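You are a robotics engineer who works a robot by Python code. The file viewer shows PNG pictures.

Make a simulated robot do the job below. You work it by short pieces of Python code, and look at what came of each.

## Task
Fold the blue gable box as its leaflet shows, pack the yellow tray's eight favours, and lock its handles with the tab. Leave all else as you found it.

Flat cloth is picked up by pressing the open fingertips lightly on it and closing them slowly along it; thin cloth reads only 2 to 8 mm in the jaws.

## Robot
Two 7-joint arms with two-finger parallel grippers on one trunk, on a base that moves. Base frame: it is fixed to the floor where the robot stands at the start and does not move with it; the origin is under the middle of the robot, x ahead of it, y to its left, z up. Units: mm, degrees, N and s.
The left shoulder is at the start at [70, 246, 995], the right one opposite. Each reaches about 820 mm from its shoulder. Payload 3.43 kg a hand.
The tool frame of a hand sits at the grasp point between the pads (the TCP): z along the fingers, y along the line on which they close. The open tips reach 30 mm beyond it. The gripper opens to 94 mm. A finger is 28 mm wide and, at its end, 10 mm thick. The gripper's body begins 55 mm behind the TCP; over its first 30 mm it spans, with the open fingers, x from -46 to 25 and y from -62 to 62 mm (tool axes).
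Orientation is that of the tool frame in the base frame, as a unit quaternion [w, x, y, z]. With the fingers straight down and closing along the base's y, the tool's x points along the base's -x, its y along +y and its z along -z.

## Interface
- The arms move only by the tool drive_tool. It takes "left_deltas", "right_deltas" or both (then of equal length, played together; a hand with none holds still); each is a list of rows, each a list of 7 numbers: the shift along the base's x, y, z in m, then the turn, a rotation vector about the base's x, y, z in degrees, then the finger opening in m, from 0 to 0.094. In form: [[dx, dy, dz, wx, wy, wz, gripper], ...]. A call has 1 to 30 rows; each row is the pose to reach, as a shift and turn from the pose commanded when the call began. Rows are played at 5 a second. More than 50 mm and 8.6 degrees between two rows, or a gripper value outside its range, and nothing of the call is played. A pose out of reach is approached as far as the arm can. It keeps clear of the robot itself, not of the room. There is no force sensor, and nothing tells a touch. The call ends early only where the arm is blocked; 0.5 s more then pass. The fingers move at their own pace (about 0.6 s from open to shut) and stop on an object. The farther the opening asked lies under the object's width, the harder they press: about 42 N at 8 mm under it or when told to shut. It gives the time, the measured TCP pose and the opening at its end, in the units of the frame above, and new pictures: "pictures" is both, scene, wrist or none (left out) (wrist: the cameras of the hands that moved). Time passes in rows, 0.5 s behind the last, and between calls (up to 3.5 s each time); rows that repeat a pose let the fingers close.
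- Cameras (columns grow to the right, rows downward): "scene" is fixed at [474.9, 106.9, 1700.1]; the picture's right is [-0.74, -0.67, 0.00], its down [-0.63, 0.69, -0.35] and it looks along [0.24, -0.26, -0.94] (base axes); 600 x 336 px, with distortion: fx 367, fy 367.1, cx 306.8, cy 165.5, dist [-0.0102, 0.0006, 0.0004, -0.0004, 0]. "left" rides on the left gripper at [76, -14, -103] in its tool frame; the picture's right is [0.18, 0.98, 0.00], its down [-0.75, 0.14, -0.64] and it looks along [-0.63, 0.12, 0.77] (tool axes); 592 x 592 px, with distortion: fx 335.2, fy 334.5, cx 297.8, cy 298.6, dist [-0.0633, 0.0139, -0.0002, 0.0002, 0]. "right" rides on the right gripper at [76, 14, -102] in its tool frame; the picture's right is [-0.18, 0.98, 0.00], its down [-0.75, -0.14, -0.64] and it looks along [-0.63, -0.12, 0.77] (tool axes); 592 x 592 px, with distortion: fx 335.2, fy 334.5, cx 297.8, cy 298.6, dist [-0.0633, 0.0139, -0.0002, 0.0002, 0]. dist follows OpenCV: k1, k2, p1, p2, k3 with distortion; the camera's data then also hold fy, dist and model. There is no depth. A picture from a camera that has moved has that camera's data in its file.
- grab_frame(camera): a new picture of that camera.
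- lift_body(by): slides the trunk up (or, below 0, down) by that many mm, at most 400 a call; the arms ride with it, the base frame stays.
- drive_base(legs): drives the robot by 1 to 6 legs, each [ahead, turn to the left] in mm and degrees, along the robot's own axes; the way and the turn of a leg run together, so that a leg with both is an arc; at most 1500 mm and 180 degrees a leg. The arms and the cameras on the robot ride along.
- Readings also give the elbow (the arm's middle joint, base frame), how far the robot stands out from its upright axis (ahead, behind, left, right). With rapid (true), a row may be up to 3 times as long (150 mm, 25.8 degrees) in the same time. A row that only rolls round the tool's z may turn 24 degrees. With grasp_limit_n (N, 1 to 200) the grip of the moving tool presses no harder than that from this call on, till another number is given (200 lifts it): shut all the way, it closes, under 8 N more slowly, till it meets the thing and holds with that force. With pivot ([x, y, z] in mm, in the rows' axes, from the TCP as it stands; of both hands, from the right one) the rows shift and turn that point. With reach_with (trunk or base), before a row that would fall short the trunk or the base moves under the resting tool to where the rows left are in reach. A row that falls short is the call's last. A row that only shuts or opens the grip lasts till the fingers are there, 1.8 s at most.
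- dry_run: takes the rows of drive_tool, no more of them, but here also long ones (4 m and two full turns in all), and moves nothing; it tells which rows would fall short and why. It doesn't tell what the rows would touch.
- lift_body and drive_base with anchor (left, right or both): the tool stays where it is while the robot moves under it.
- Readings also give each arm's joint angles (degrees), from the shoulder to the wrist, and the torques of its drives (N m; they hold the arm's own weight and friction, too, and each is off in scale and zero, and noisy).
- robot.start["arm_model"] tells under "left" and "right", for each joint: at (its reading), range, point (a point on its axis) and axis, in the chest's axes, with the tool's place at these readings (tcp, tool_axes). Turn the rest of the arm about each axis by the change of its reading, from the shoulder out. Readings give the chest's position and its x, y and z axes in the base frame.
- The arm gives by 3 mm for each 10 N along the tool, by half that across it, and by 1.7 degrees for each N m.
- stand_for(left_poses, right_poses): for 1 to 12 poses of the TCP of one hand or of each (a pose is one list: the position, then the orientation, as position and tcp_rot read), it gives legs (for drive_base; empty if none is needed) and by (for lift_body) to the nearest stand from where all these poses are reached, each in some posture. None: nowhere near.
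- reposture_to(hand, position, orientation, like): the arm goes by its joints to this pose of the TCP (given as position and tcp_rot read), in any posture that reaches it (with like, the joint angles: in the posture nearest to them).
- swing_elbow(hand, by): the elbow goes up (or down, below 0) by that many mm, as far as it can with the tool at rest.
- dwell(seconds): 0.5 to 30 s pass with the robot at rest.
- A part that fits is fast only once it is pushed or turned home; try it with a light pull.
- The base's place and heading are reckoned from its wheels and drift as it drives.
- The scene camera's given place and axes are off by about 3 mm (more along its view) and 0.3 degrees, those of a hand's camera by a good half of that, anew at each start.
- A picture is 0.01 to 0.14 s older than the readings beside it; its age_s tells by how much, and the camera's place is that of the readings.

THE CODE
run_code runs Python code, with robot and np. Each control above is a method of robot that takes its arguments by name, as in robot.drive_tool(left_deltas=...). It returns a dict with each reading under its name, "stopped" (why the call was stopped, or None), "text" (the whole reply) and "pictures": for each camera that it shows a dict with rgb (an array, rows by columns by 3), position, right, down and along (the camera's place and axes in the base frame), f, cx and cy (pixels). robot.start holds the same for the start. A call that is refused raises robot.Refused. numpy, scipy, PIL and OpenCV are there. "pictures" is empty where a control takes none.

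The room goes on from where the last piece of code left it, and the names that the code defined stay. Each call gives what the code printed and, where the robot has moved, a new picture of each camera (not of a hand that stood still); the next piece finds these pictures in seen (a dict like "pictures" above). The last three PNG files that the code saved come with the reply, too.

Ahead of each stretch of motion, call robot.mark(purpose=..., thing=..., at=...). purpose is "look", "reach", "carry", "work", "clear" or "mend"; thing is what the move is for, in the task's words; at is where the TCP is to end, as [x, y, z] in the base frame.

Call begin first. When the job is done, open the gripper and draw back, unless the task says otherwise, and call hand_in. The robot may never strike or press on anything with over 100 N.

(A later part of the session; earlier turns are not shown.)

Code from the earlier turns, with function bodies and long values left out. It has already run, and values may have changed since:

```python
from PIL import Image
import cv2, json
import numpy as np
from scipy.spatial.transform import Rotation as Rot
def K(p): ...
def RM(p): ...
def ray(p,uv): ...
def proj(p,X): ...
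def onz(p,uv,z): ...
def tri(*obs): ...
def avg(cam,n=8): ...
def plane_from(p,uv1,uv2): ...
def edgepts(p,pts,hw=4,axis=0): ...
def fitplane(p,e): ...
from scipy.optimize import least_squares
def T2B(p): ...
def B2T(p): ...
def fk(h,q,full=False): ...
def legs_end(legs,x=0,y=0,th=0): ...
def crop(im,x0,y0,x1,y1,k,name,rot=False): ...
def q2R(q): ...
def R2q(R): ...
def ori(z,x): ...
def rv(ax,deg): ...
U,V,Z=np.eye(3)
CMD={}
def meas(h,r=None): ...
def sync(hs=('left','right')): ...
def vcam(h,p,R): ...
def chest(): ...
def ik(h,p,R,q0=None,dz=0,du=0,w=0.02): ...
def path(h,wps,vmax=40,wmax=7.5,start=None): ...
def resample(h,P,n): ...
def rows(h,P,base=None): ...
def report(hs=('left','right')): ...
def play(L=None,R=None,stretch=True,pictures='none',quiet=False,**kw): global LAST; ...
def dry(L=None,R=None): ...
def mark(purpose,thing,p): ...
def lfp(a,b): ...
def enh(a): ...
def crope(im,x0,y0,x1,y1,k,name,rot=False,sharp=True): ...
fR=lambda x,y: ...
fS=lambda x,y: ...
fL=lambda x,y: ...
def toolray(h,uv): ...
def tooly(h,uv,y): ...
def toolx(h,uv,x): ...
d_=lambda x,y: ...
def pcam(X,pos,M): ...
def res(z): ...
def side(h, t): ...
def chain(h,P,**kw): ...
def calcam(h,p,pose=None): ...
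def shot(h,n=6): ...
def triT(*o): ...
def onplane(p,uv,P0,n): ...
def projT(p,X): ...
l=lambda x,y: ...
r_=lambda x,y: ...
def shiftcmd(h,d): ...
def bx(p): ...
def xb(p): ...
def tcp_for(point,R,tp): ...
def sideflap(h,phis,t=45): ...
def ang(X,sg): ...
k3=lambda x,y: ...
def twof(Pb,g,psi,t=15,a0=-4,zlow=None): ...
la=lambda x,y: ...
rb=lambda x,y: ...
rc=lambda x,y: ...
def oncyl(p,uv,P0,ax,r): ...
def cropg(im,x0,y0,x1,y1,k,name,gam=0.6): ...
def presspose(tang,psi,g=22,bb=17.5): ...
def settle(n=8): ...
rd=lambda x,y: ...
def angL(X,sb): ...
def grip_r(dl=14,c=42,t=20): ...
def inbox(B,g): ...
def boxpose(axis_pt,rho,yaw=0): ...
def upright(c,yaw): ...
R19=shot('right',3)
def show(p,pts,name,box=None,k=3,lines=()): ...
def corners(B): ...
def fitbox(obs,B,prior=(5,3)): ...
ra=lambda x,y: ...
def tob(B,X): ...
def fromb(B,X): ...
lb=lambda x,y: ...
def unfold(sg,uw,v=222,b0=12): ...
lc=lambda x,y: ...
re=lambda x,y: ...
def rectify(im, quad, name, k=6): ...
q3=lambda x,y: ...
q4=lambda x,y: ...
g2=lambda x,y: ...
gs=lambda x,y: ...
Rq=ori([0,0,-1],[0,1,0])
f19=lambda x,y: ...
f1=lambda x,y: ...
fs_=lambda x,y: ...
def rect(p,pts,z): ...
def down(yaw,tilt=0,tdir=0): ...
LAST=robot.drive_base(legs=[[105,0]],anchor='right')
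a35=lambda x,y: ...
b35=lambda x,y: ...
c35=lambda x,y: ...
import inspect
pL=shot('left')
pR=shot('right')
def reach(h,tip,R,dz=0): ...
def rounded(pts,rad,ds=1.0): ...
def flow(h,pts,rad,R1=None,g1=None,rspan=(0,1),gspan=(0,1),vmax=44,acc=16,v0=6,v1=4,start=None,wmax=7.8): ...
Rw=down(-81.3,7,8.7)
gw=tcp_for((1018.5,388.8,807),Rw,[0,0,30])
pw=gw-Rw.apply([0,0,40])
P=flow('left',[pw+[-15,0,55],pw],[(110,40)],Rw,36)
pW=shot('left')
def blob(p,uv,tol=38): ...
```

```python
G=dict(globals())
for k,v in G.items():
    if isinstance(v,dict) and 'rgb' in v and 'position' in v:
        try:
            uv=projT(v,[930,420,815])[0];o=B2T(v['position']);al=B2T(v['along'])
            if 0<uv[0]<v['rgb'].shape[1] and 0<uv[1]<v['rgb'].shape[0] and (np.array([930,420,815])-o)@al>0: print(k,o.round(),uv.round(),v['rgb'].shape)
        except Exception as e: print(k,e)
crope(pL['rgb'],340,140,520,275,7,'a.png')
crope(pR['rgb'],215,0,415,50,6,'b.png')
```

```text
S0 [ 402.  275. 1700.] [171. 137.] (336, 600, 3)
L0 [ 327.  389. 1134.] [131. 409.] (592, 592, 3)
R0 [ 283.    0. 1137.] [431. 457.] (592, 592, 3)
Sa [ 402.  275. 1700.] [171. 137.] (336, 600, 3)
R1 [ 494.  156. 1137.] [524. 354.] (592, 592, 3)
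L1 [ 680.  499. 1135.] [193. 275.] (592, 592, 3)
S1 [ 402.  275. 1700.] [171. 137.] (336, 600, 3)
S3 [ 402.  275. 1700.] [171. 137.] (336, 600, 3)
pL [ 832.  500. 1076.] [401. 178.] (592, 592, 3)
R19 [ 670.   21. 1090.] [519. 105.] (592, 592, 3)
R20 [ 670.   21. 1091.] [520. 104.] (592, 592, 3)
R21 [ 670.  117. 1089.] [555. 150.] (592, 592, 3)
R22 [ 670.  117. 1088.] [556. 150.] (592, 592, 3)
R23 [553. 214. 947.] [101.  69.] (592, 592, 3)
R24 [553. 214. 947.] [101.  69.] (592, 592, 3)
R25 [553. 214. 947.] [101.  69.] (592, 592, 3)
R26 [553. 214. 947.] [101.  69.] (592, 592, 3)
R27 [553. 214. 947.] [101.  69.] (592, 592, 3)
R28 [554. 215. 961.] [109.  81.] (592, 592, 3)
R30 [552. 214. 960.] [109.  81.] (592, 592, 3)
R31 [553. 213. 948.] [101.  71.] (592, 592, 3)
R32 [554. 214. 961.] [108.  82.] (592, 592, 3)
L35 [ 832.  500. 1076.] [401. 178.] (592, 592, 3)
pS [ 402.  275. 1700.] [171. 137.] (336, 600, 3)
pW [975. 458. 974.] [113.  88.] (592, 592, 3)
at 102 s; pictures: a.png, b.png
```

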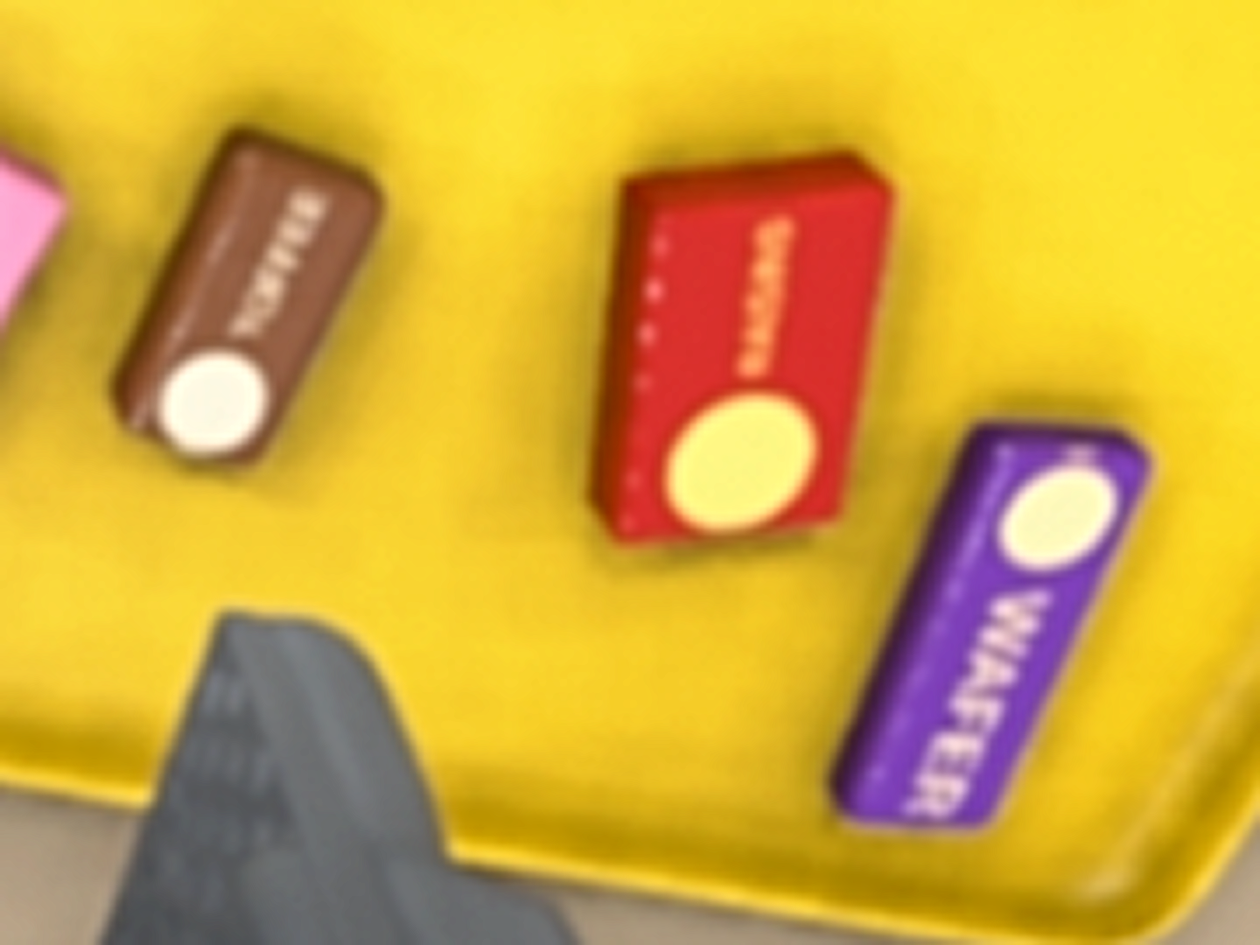

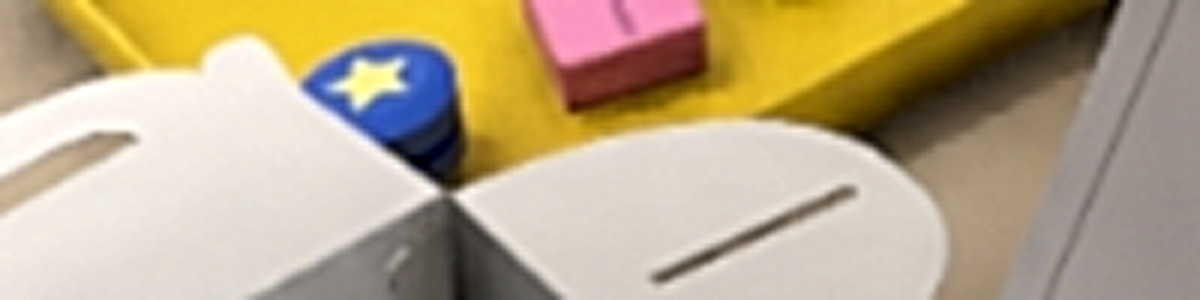

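```python
feat={'wafer':(1019,405,812),'raisins':(974,406,817),'toffee':(910,400,814)}
ims=[]
for nm in ['L1','R1','R19','R21']:
    p=G[nm];uv=projT(p,[950,420,815])[0].astype(int);x0=max(0,min(uv[0]-70,592-140));y0=max(0,uv[1]-70)
    show(p,list(feat.values()),'t.png',(x0,y0,x0+140,y0+140),5);ims.append(np.array(Image.open('t.png')));print(nm,x0,y0,[projT(p,X)[0].round(1) for X in feat.values()])
Image.fromarray(np.vstack([np.hstack(ims[:2]),np.hstack(ims[2:])])).save('a.png')
```

```text
L1 123 218 [array([183.6, 324.5]), array([182.2, 302.2]), array([175.6, 258.1])]
R1 450 292 [array([500.6, 388. ]), array([508.5, 374.2]), array([513. , 346.8])]
R19 452 32 [array([596.6, 102.2]), array([560.8, 103.7]), array([509.1, 117. ])]
R21 452 76 [array([643.4, 148. ]), array([602.8, 150. ]), array([543.7, 164.9])]
at 102 s; pictures: t.png, a.png
```

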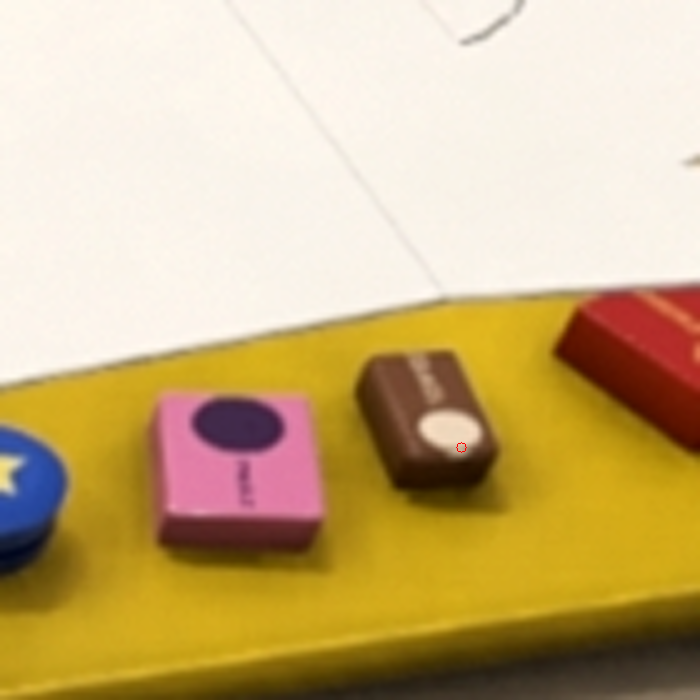

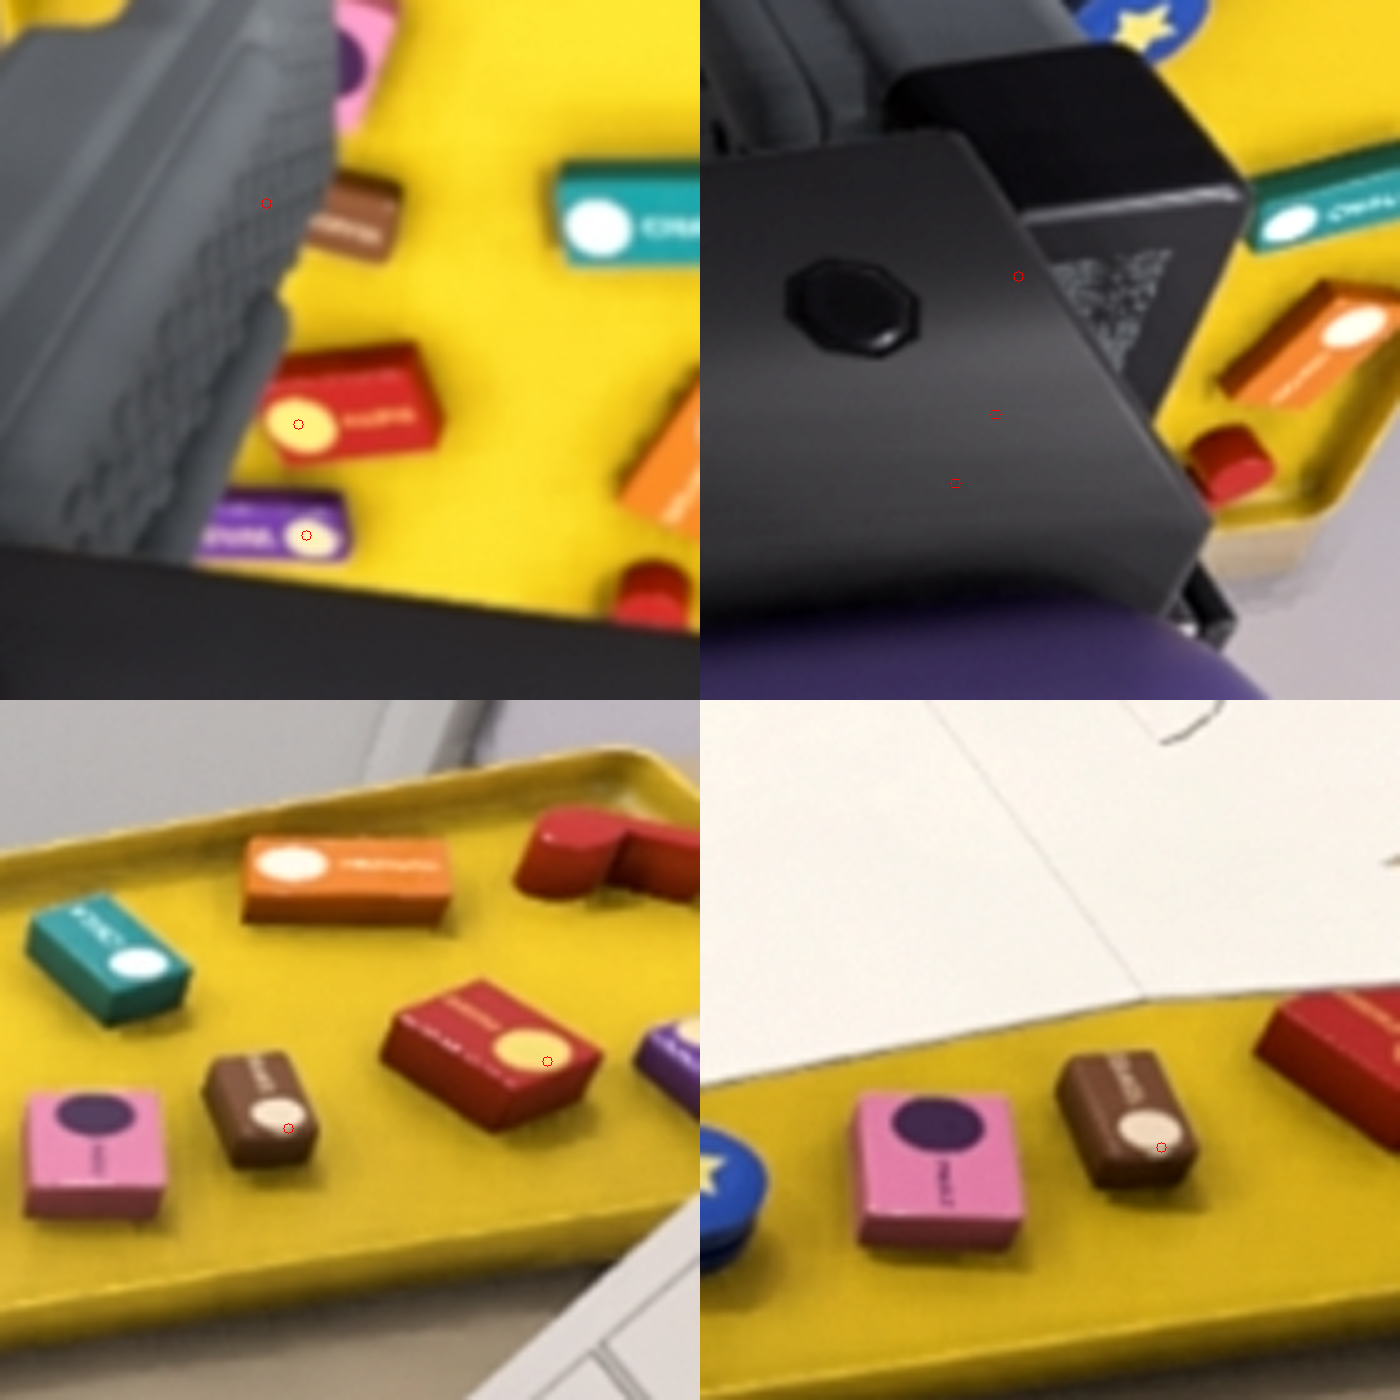

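```python
def px(nm,x,y):
    off={'L1':(123,218,0,0),'R1':(450,292,700,0),'R19':(452,32,0,700),'R21':(452,76,700,700)}[nm]
    return np.array([off[0]+(x-off[2]+.5)/5-.5,off[1]+(y-off[3]+.5)/5-.5])
obs=[('L1','wafer',px('L1',311,538)),('L1','raisins',px('L1',301,425)),('L1','chalk',px('L1',596,227)),
     ('R19','raisins',px('R19',532,1051)),('R19','toffee',px('R19',278,1115)),('R19','chalk',px('R19',139,963)),('R19','cray',px('R19',291,864)),('R19','pink',px('R19',96,1114)),
     ('R21','toffee',px('R21',1150,1132)),('R21','pink',px('R21',938,1124))]
for k,a in [('wafer',(491,214)),('raisins',(445,206)),('toffee',(370,197)),('chalk',(392,94)),('cray',(495,47))]: obs.append(('pL',k,blob(pL,a,70)[0]))
obs.append(('pL','pink',blob(pL,(325,172),30)[0]))
for k,a in [('wafer',(311,177)),('raisins',(222,153)),('toffee',(70,122))]: obs.append(('pW',k,blob(pW,a,70)[0]))
cams=sorted({o[0] for o in obs});fs=sorted({o[1] for o in obs})
def pert(p,x):
    c=dict(p);R=Rot.from_rotvec(np.radians(x[3:6]));c['position']=np.array(p['position'])+x[:3]
    for k in ('right','down','along'): c[k]=R.apply(p[k])
    return c
X0=np.array([onplane(pL,[o[2] for o in obs if o[0]=='pL' and o[1]==f][0],[0,0,816],Z) for f in fs])
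def res(x):
    X=x[:3*len(fs)].reshape(-1,3);C=x[3*len(fs):].reshape(-1,6);r=[]
    for c,f,uv in obs: r+=list((projT(pert(G[c],C[cams.index(c)]),X[fs.index(f)])[0]-uv)/0.25)
    for c,y in zip(cams,C): r+=list(y/(np.array([4,4,1.5,.3,.3,.6]) if c=='L1' else np.array([1.2,1.2,1.2,.25,.25,.25])))
    return np.array(r)
o=least_squares(res,np.r_[X0.ravel(),np.zeros(6*len(cams))]);cov=np.linalg.inv(o.jac.T@o.jac)
for i,f in enumerate(fs): print(f,o.x[3*i:3*i+3].round(1),np.sqrt(np.diag(cov))[3*i:3*i+3].round(1))
CC=dict(zip(cams,o.x[3*len(fs):].reshape(-1,6)))
for c in cams: print(c,CC[c].round(2))
print(np.abs(o.fun).max())
R19c=pert(R19,CC['R19']);pLc=pert(pL,CC['pL']);pWc=pert(pW,CC['pW'])
def hgt(p,top,bot,zt):
    T=onplane(p,top,[0,0,zt],Z);hs=np.arange(0,30,.1);e=[np.linalg.norm(projT(p,T-[0,0,h])[0]-bot) for h in hs];return T.round(1),hs[np.argmin(e)].round(1),round(min(e),1)
print('raisins',hgt(R19c,px('R19',515,1087),px('R19',495,1132),818))
print('pink',hgt(R19c,px('R19',166,1182),px('R19',155,1219),816))
print('cray',hgt(R19c,px('R19',452,892),px('R19',436,925),816))
print('chalk',hgt(R19c,px('R19',120,988),px('R19',110,1027),816))
crope(R19['rgb'],540,40,592,130,10,'a.png')
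```

```text
chalk [902.6 475.9 815. ] [1.  1.  1.5]
cray [959.6 515.2 813. ] [1.2 1.1 1.7]
pink [870.9 414.7 813.9] [0.9 0.9 1.3]
raisins [974.5 407.2 817.1] [1.  0.9 1.4]
toffee [911.  401.5 814.7] [0.9 0.9 1.3]
wafer [1018.2  407.5  814.1] [1.3 1.  1.9]
L1 [-0.2  0.5  0.1 -0.  -0.   0. ]
R19 [-0.1 -0.5 -0.2 -0.1 -0.  -0.3]
R21 [ 0.6 -0.7 -0.3 -0.1 -0.  -0.2]
pL [ 0.5  0.6 -0.2  0.1 -0.   0.2]
pW [-1.   0.5  0.7  0.1  0.2  0.1]
1.2865787232274433
raisins (array([963.6, 393.2, 818. ]), np.float64(11.6), np.float64(0.3))
pink (array([876., 381., 816.]), np.float64(10.1), np.float64(0.1))
cray (array([988.7, 482.9, 816. ]), np.float64(8.9), np.float64(0.5))
chalk (array([893.3, 464.1, 816. ]), np.float64(10.7), np.float64(0.0))
at 102 s; pictures: a.png
```

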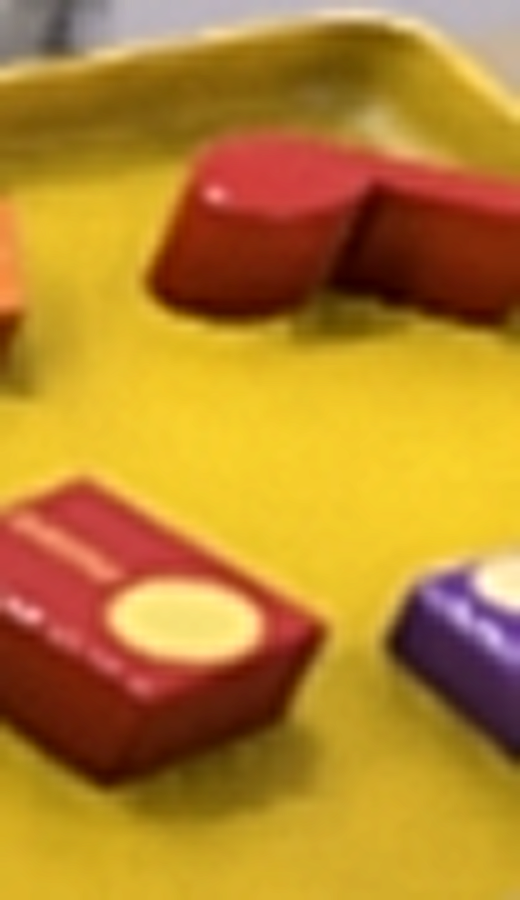

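```python
c5=lambda x,y:(160+(x+.5)/5-.5,50+(y+.5)/5-.5)
print('wafer',rect(pWc,[c5(652,528),c5(876,560),c5(748,1030),c5(572,1016)],812))
print('raisins',rect(pWc,[c5(96,120),c5(438,118),c5(466,620),c5(174,624)],816.5))
print('raw',rect(pW,[c5(652,528),c5(876,560),c5(748,1030),c5(572,1016)],811))
show(pWc,[[1018.5,388.8,813],gw+Rw.apply([13.5,15,30]),gw+Rw.apply([13.5,-15,30]),gw+Rw.apply([-13.5,15,30]),gw+Rw.apply([-13.5,-15,30]),gw+Rw.apply([13.5,-25,30]),gw+Rw.apply([13.5,25,30])],'a.png',(160,50,400,290),4)
```

```text
wafer (array([1020.6,  387.9,  812. ]), np.float64(55.7), np.float64(21.6), np.float64(98.1))
raisins (array([971.4, 417.2, 816.5]), np.float64(40.9), np.float64(27.0), np.float64(107.4))
raw (array([1022.3,  387.6,  811. ]), np.float64(55.9), np.float64(21.7), np.float64(98.0))
at 102 s; pictures: a.png
```

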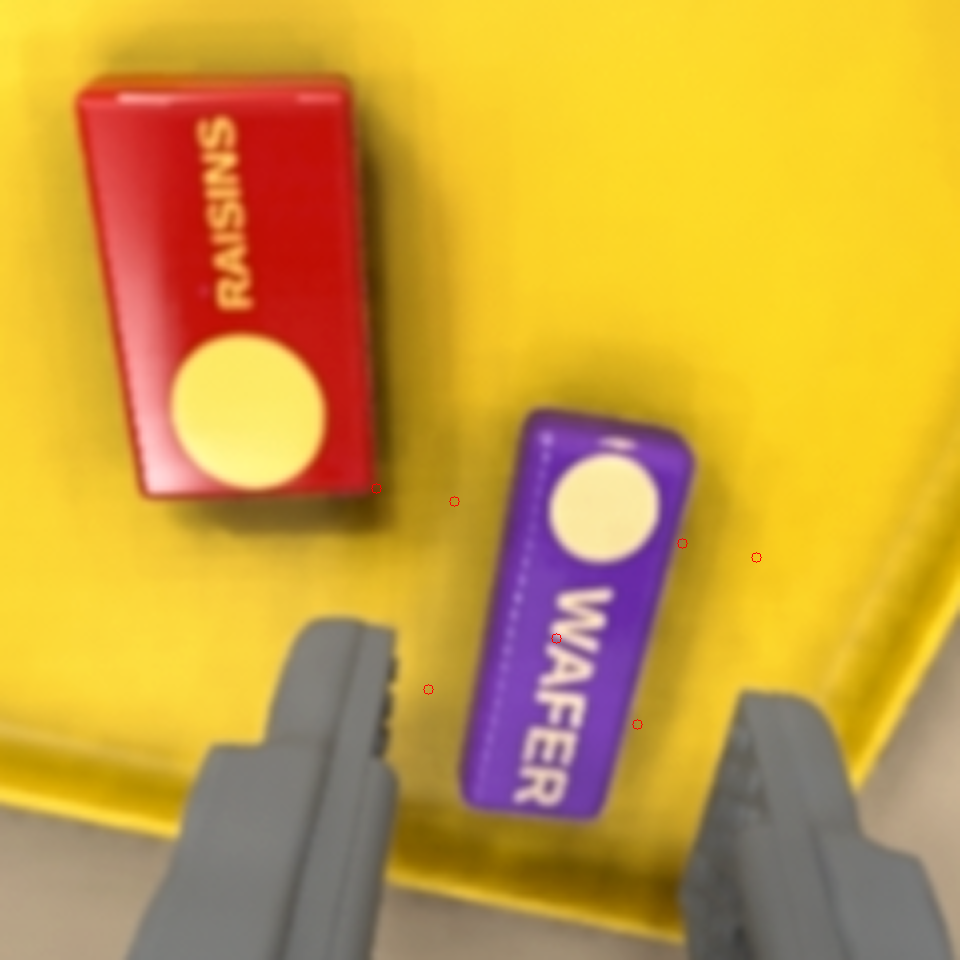

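```python
BC=np.array([697.4,227.7,0.])
def take(g,R,op,lim=10):
    P=flow('left',[g],[],R,op,vmax=22,v1=2,gspan=(0,.6));P+=[(g,R,op),(g,R,0)]
    ok=play(L=P,grasp_limit_n=lim);return ok,LAST['left_width']
def carry(off,dv=0,zs=925,R1=None,up=None):
    p=CMD['left'][0];q=BC+[off,dv,zs];zc=950;d=np.linalg.norm((q-p)[:2])
    a=p+(up if up is not None else Z)*(zc-p[2])
    return flow('left',[a,[q[0],q[1],zc],q],[(zc-p[2]-18,min(110,d*.45)),(min(90,d*.45),zc-zs-1)],R1 or Rq,None,rspan=(25,-25))
gw=tcp_for((1020.3,387.3,807),Rw,[0,0,30])
mark('reach','wafer favour',gw)
ok,w=take(gw,Rw,31)
print(w)
if ok and 15<w<25:
    P=carry(5,up=np.array([-.15,0,1]))
    for p,R,g in P: print(p.round(1),g)
    mark('carry','wafer favour into the box',BC+[5,0,836])
    play(L=P)
pB=shot('left');Image.fromarray(cv2.resize(enh(pB['rgb']),None,fx=2,fy=2,interpolation=cv2.INTER_CUBIC)).save('L.png')
```

```text
t 104.1 chest z 1186.5
left at [1019.4  386.3  836.4] err [ 2.7 -0.4 -0.4] rot err [-0.2  0.3 -0.1] w 21.8 q [86.5, -3.9, 32.3, 25.8, -20.7, -69.5, -41.8]
21.8
[1014.7  386.7  850. ] 0.0
[1009.   385.9  877.8] 0.0
[992.9 380.  911.5] 0.0
[967.4 368.2 934.7] 0.0
[932.  350.3 947.5] 0.0
[894.4 330.4 950. ] 0.0
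[856.7 310.2 950. ] 0.0
[819.  290.1 950. ] 0.0
[781.4 269.9 950. ] 0.0
[745.9 251.  948.4] 0.0
[719.6 236.9 943.2] 0.0
[704.8 229.  933.5] 0.0
[702.4 227.7 925. ] 0.0
t 107.3 chest z 1186.8
left at [704.5 227.2 924.2] err [ 2.1 -0.5 -0.8] rot err [ 0.2  0.3 -0.1] w 21.8 q [135.2, -11.3, 42.6, 109.0, -28.0, -42.3, -7.1]
at 107 s; pictures: scene, left, L.png
```

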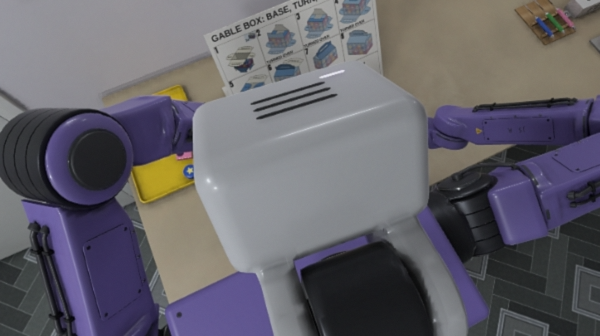

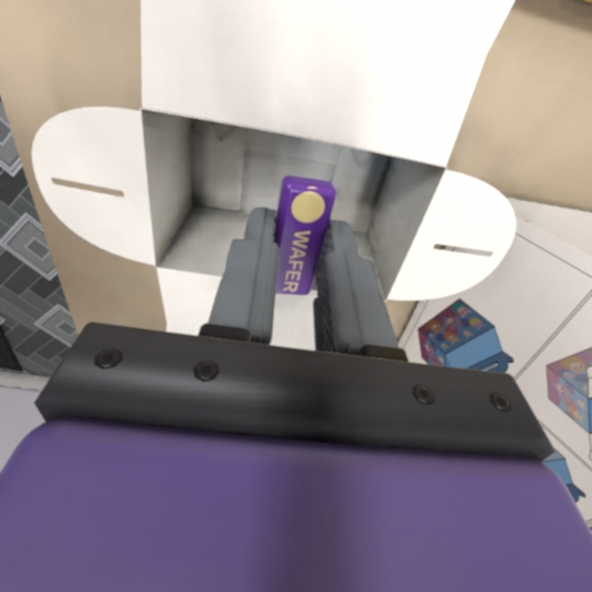

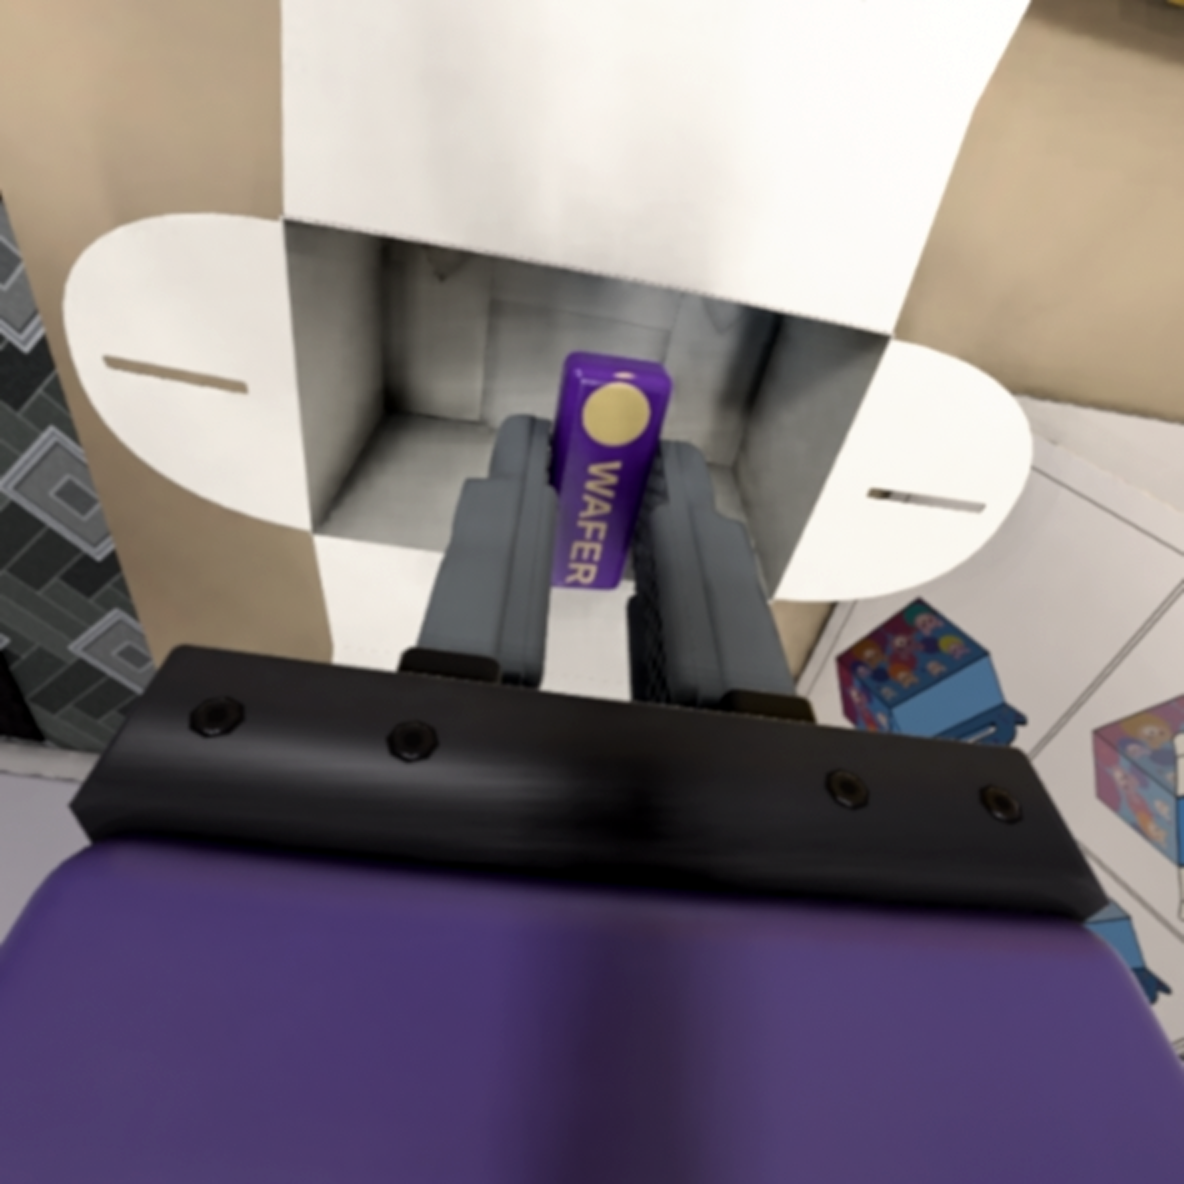

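```python
h2=lambda x,y:((x+.5)/2-.5,(y+.5)/2-.5)
rim=[h2(284,218),h2(891,336),h2(773,601),h2(313,533)]
for u in rim: print(onplane(pB,u,[0,0,878],Z).round(1))
print(rect(pB,rim,878),meas('left')[0])
print('wafer top',rect(pB,[h2(565,372),h2(672,385),h2(620,589),h2(545,586)],901))
```

```text
[634.7 266.8 878. ]
[763.2 266.5 878. ]
[763.6 189.4 878. ]
[634.8 190.  878. ]
(array([699.1, 228.2, 878. ]), np.float64(128.6), np.float64(77.0), np.float64(179.8)) [704.5 227.2 924.2]
wafer top (array([705.1, 228.7, 901. ]), np.float64(51.8), np.float64(19.2), np.float64(92.0))
at 107 s; pictures: none, as the robot has not moved
```

```python
BC=np.array([697.0,228.4,0.])
print('pink',rect(pLc,[h2(631,297),h2(700,334),h2(651,420),h2(584,383)],813.5))
print('chalk',rect(pLc,[h2(760,58),h2(837,60),h2(814,217),h2(747,216)],814.5))
print('cray',rect(pLc,[h2(1004,27),h2(1101,132),h2(1027,212),h2(932,119)],813))
print('yoyo',onplane(pLc,blob(pL,(247,171),70)[0],[0,0,819],Z))
def put(q,op):
    p,R,g=CMD['left'];P=flow('left',[[q[0],q[1],p[2]-22],q],[(min(15,abs(p[2]-22-p[2])),15)],R,None,vmax=30,v1=2);P+=[(np.array(q,float),R,0),(np.array(q,float),R,op),(np.array(q,float),R,op)]
    return play(L=P)
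def goto_next(pre,R1,op,zc=945,zv=912):
    p,R,g=CMD['left'];d=np.linalg.norm((pre-p)[:2]);s0=zv-p[2]
    return flow('left',[[p[0],p[1],zc],[pre[0],pre[1],zc-8],pre],[(zc-zv,min(80,d*.42)),(min(90,d*.5),zc-8-pre[2]-4)],R1,op,rspan=(s0+6,-12),gspan=(s0+6,-30))
q=BC+[-1,0,837]
mark('carry','wafer favour into the box',q)
put(q,28)
pI=shot('left',4);Image.fromarray(cv2.resize(enh(pI['rgb']),None,fx=2,fy=2,interpolation=cv2.INTER_CUBIC)).save('L.png')
Rp=down(-16);pre=np.array([868.3,405.3,876.])
P=goto_next(pre,Rp,52)
for p,R,g in P: print(p.round(1),round(g),np.degrees((R*Rq.inv()).as_rotvec()).round())
dry(L=P);print(chain('left',P))
```

```text
pink (array([868.2, 407.5, 813.5]), np.float64(39.0), np.float64(31.4), np.float64(73.7))
chalk (array([899.8, 489.4, 814.5]), np.float64(45.0), np.float64(23.9), np.float64(102.4))
cray (array([973.1, 509.5, 813. ]), np.float64(50.5), np.float64(29.2), np.float64(158.7))
yoyo [811.  406.3 819. ]
t 109.4 chest z 1186.6
left at [697.9 228.3 836.8] err [ 1.9 -0.1 -0.2] rot err [-0.1 -0.2 -0.1] w 28.0 q [120.0, -14.6, 38.3, 104.7, -48.6, -36.1, 5.3]
[696.  228.4 850.3] 28 [-0.  0.  0.]
[696.  228.4 878.5] 28 [-0.  0.  0.]
[696.  228.4 906.6] 28 [-0.  0.  0.]
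[698.7 231.2 924.9] 29 [-0.  0.  1.]
[712.2 245.1 937.3] 31 [-0.  0.  5.]
[733.3 266.7 942.2] 34 [-0.  0. 13.]
[751.6 285.5 942.4] 36 [-0.  0. 20.]
[768.3 302.6 941.6] 38 [-0.  0. 28.]
[784.3 319.  940.9] 40 [-0.  0. 35.]
[800.2 335.4 940.2] 43 [-0.  0. 43.]
[816.5 352.1 938.9] 45 [-0.  0. 51.]
[833.8 369.8 934.8] 47 [-0.  0. 58.]
[852.1 388.7 923.9] 50 [-0.  0. 66.]
[864.8 401.7 904. ] 52 [-0.  0. 71.]
[868.2 405.2 885.1] 52 [ 0. -0. 74.]
[868.3 405.3 876. ] 52 [ 0. -0. 74.]
left 16 every row is in reach
(array([121. ,   5.2,  20.7,  89.4, -22. , -45. ,  30. ]), 0.00020218930352495785)
at 109 s; pictures: scene, left, L.png
```

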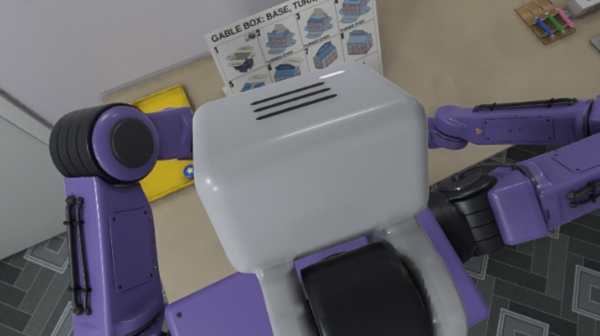

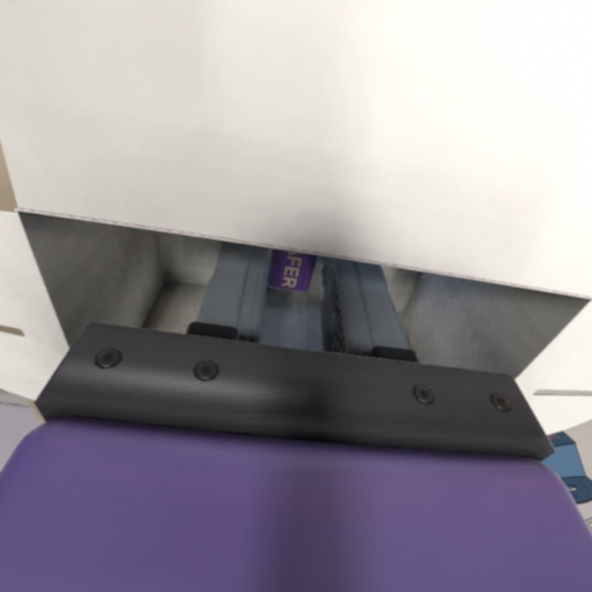

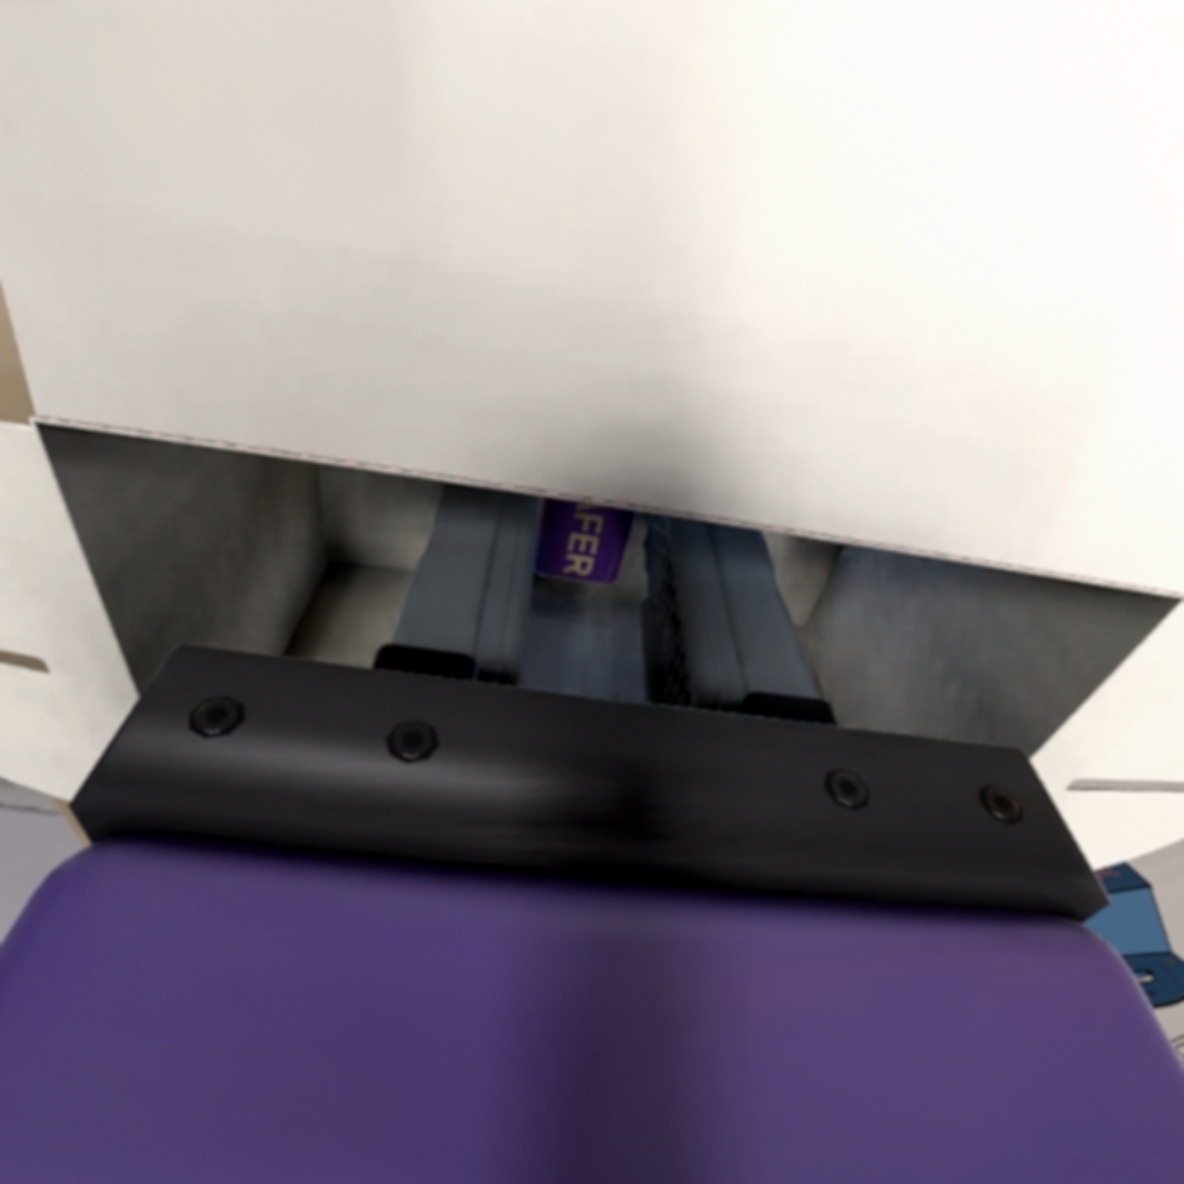

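```python
def snap(name='L.png',n=5):
    p=shot('left',n);Image.fromarray(cv2.resize(enh(p['rgb']),None,fx=2,fy=2,interpolation=cv2.INTER_CUBIC)).save(name);return p
pre=np.array([866.7,407.2,872.]);Rp=down(-16.3)
mark('reach','pink favour',[866.7,407.2,836])
play(L=goto_next(pre,Rp,52))
pP=snap()
```

```text
t 113.3 chest z 1186.4
left at [868.5 407.  872. ] err [ 1.8 -0.2  0. ] rot err [-0.3 -0.2 -0.3] w 52.0 q [120.9, 5.0, 19.8, 89.7, -21.2, -43.5, 27.9]
at 113 s; pictures: scene, left, L.png
```

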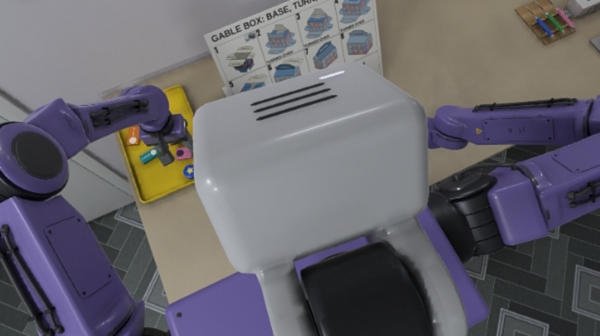

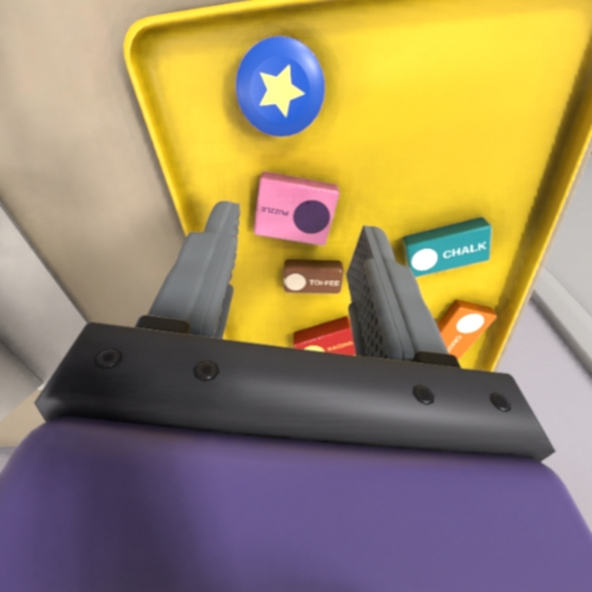

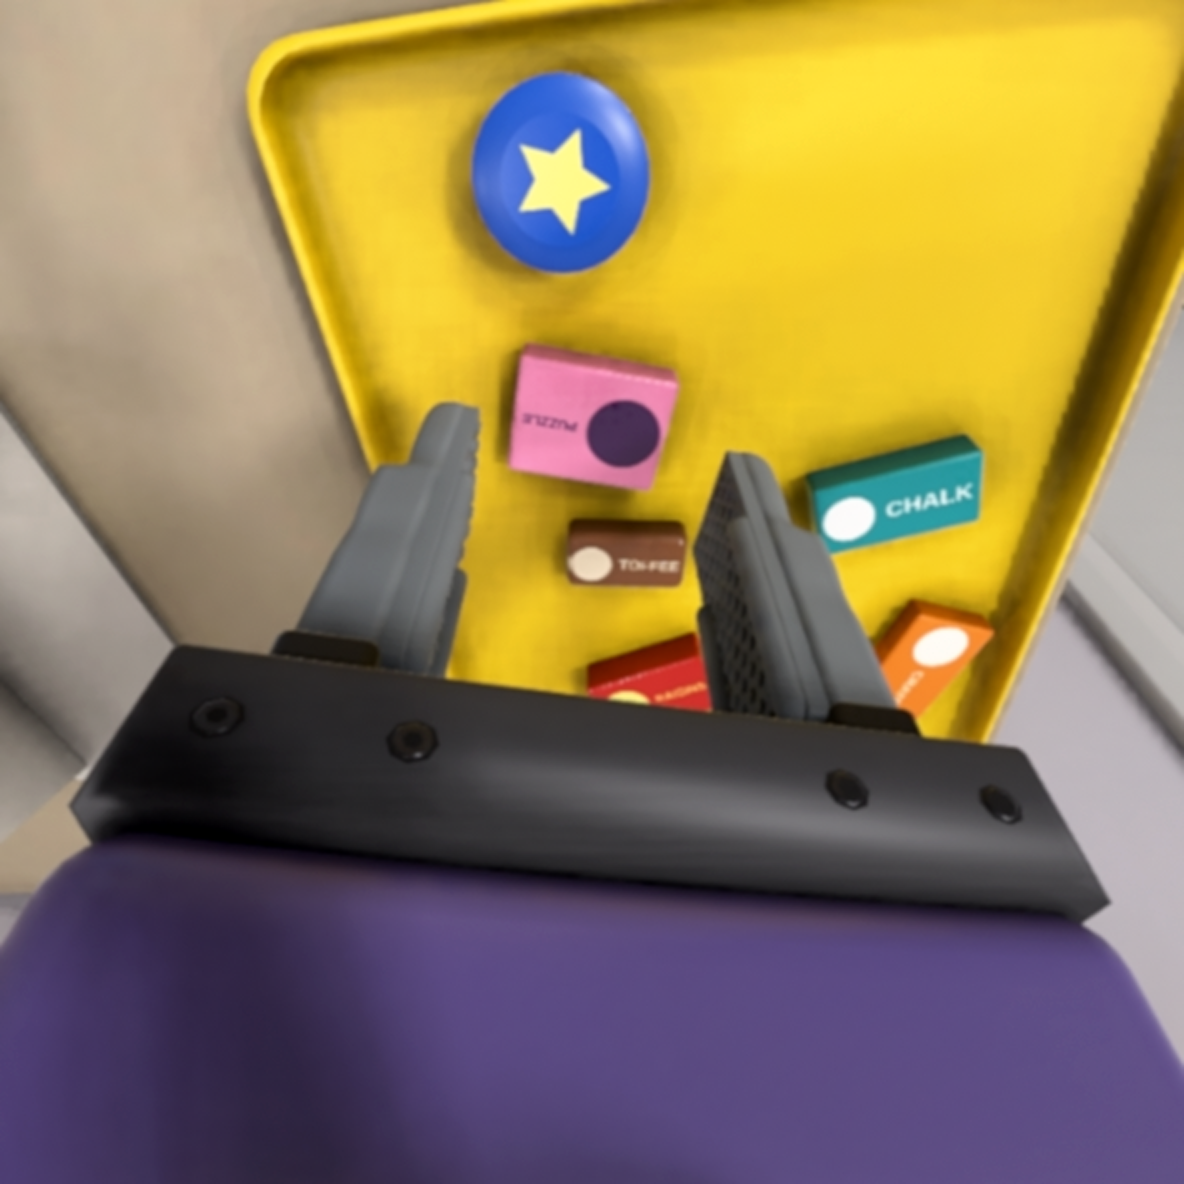

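```python
for nm,a,b,t in [('pink',(325,172),(311,216),30),('toffee',(370,197),(295,282),70),('chalk',(392,94),(424,259),70),('cray',(495,47),(470,323),70),('star',(247,171),(281,91),70)]:
    print(nm,triT((pLc,blob(pL,a,t)[0]),(pP,blob(pP,b,t)[0])))
print('pink',rect(pP,[h2(518,360),h2(679,381),h2(652,491),h2(509,468)],814))
for z in (812,815,817):
    Q=np.array([onplane(pP,h2(*u),[0,0,z],Z) for u in [(560,71),(650,172),(562,273),(472,174)]]);print(z,Q.mean(0),np.linalg.norm(Q[0]-Q[2]),np.linalg.norm(Q[1]-Q[3]))
```

```text
pink (array([871.4, 414.1, 813. ]), [0.4, 0.4])
toffee (array([911. , 401.4, 815.3]), [0.4, 0.4])
chalk (array([903. , 475.5, 814.6]), [0.5, 0.5])
cray (array([960.4, 514.9, 812.3]), [0.5, 0.5])
star (array([811.5, 406.4, 820. ]), [0.5, 0.5])
pink (array([868.7, 405.6, 814. ]), np.float64(39.2), np.float64(30.7), np.float64(74.8))
812 [812.2 405.9 812. ] 37.180597552855744 36.858494505825306
815 [811.8 406.1 815. ] 36.48375173759161 36.1676856069957
817 [811.6 406.2 817. ] 36.01918786074905 35.707146341109265
at 113 s; pictures: none, as the robot has not moved
```

```python
R0y=down(0)
g=np.array([866.8,406.4,836.])
ok,w=take(g,down(-15.5),50)
if ok and 35<w<44:
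    P=carry(-41,R1=R0y);dry(L=P+[(BC+[-41,0,836],R0y,0)]);print(chain('left',P+[(BC+[-41,0,836],R0y,0)]))
    mark('carry','pink puzzle favour into the box',BC+[-41,0,836])
    play(L=P)
pB=snap()
```

```text
t 115.9 chest z 1185.2
left at [868.7 404.4 836.4] err [ 1.9 -2.   0.4] rot err [-0.3 -0.  -0.1] w 39.4 q [115.6, 3.8, 19.1, 86.6, -23.0, -40.7, 28.4]
left 13 every row is in reach
(array([128.2, -23. ,  37.8, 111.3, -42.4, -26.1,  94. ]), 0.03484869170424806)
t 119.4 chest z 1186.6
left at [658.5 226.4 925. ] err [ 2.5 -2.   0. ] rot err [-0.  -0.4 -0.3] w 39.4 q [133.9, -7.4, 48.9, 117.1, -42.1, -43.3, 99.6]
at 119 s; pictures: scene, left, L.png
```

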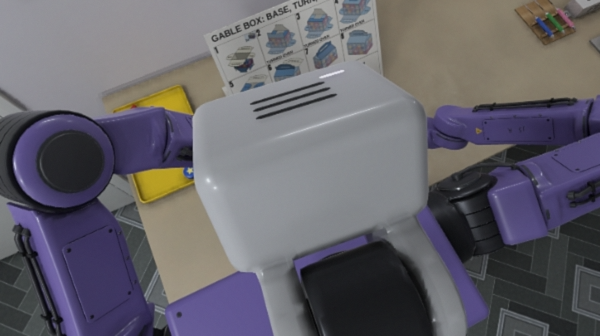

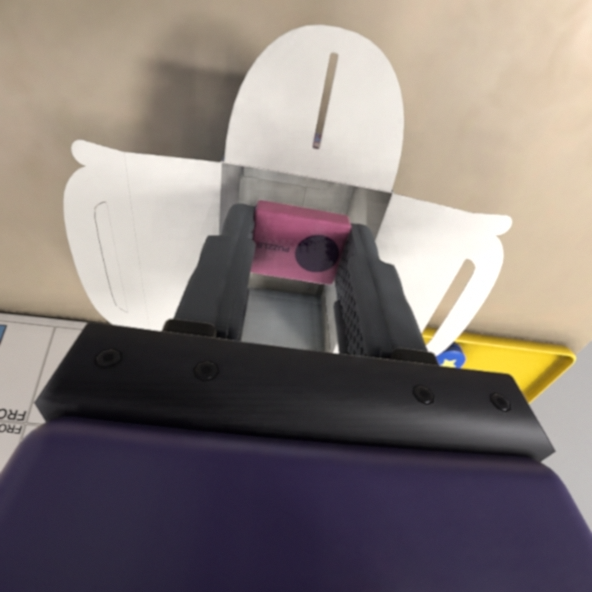

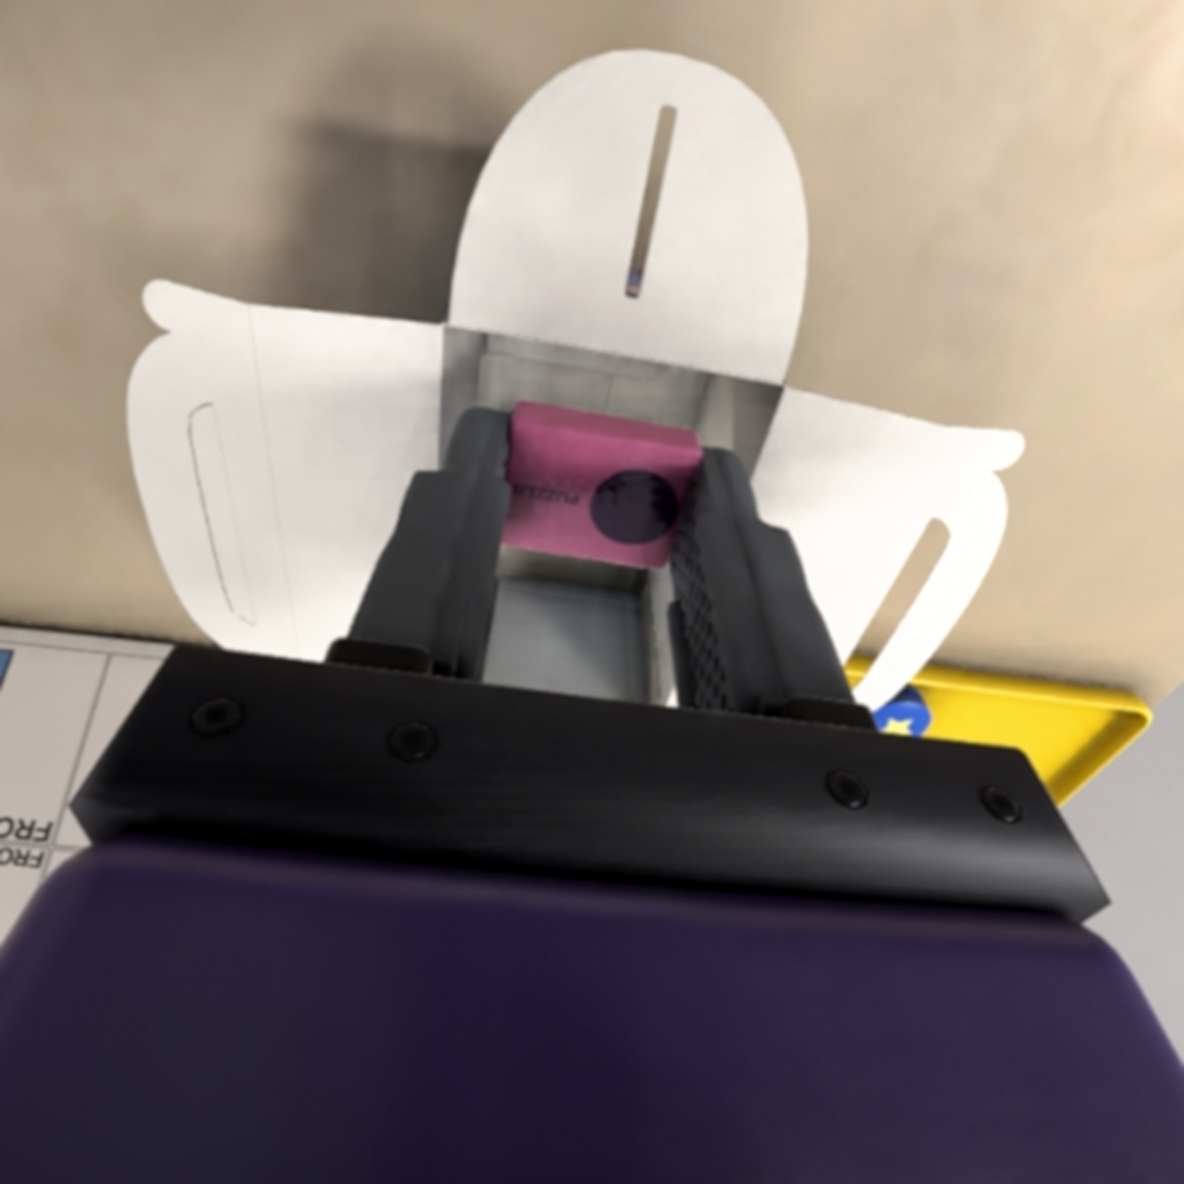

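```python
pm,Rm=meas('left')
a=onplane(pB,h2(445,324),[0,0,878],Z);b=onplane(pB,h2(784,386),[0,0,878],Z);print(a,b,'mid',(a+b)/2,'hand',pm,np.linalg.norm(a-b))
def toolpt(p,uv,x=13.5,h='left'):
    pm,Rm=meas(h);return Rm.inv().apply(onplane(p,uv,pm+Rm.apply([x,0,0]),Rm.apply([1,0,0]))-pm).round(1)
for u in [(415,473),(788,532),(355,636),(850,703),(333,645),(868,710)]: print(u,toolpt(pB,h2(*u)))
print(rect(pB,[h2(513,417),h2(700,448),h2(664,569),h2(495,540)],902.3))
```

```text
[635.  189.5 878. ] [635.5 266.4 878. ] mid [635.2 228.  878. ] hand [658.5 226.4 925. ] 76.91104512765465
(415, 473) [ 13.5 -33.7   0.7]
(788, 532) [13.5 33.5  0.4]
(355, 636) [ 13.5 -33.1 -39.8]
(850, 703) [ 13.5  32.7 -40.8]
(333, 645) [ 13.5 -35.2 -41.8]
(868, 710) [ 13.5  35.1 -41.7]
(array([657.8, 226.1, 902.3]), np.float64(38.7), np.float64(31.0), np.float64(88.8))
at 119 s; pictures: none, as the robot has not moved
```

```python
q=np.array([656,229.7,838.])
mark('carry','pink puzzle favour into the box',q)
put(q,44)
pre=np.array([809.5,407.2,874.])
mark('reach','yo-yo favour',[809.5,407.2,837])
play(L=goto_next(pre,R0y,50,zc=938))
pY=snap()
```

```text
t 121.0 chest z 1186.8
left at [657.5 229.  838.8] err [ 1.5 -0.7  0.8] rot err [-0.1 -0.1 -0.3] w 44.3 q [120.8, -14.1, 41.4, 111.4, -58.5, -35.7, 107.6]
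t 124.4 chest z 1185.5
left at [812.2 407.9 873. ] err [ 2.7  0.7 -1. ] rot err [-0.2  0.1 -0.4] w 49.5 q [118.2, 23.1, 34.5, 104.1, -53.5, -52.0, 71.5]
at 124 s; pictures: scene, left, L.png
```

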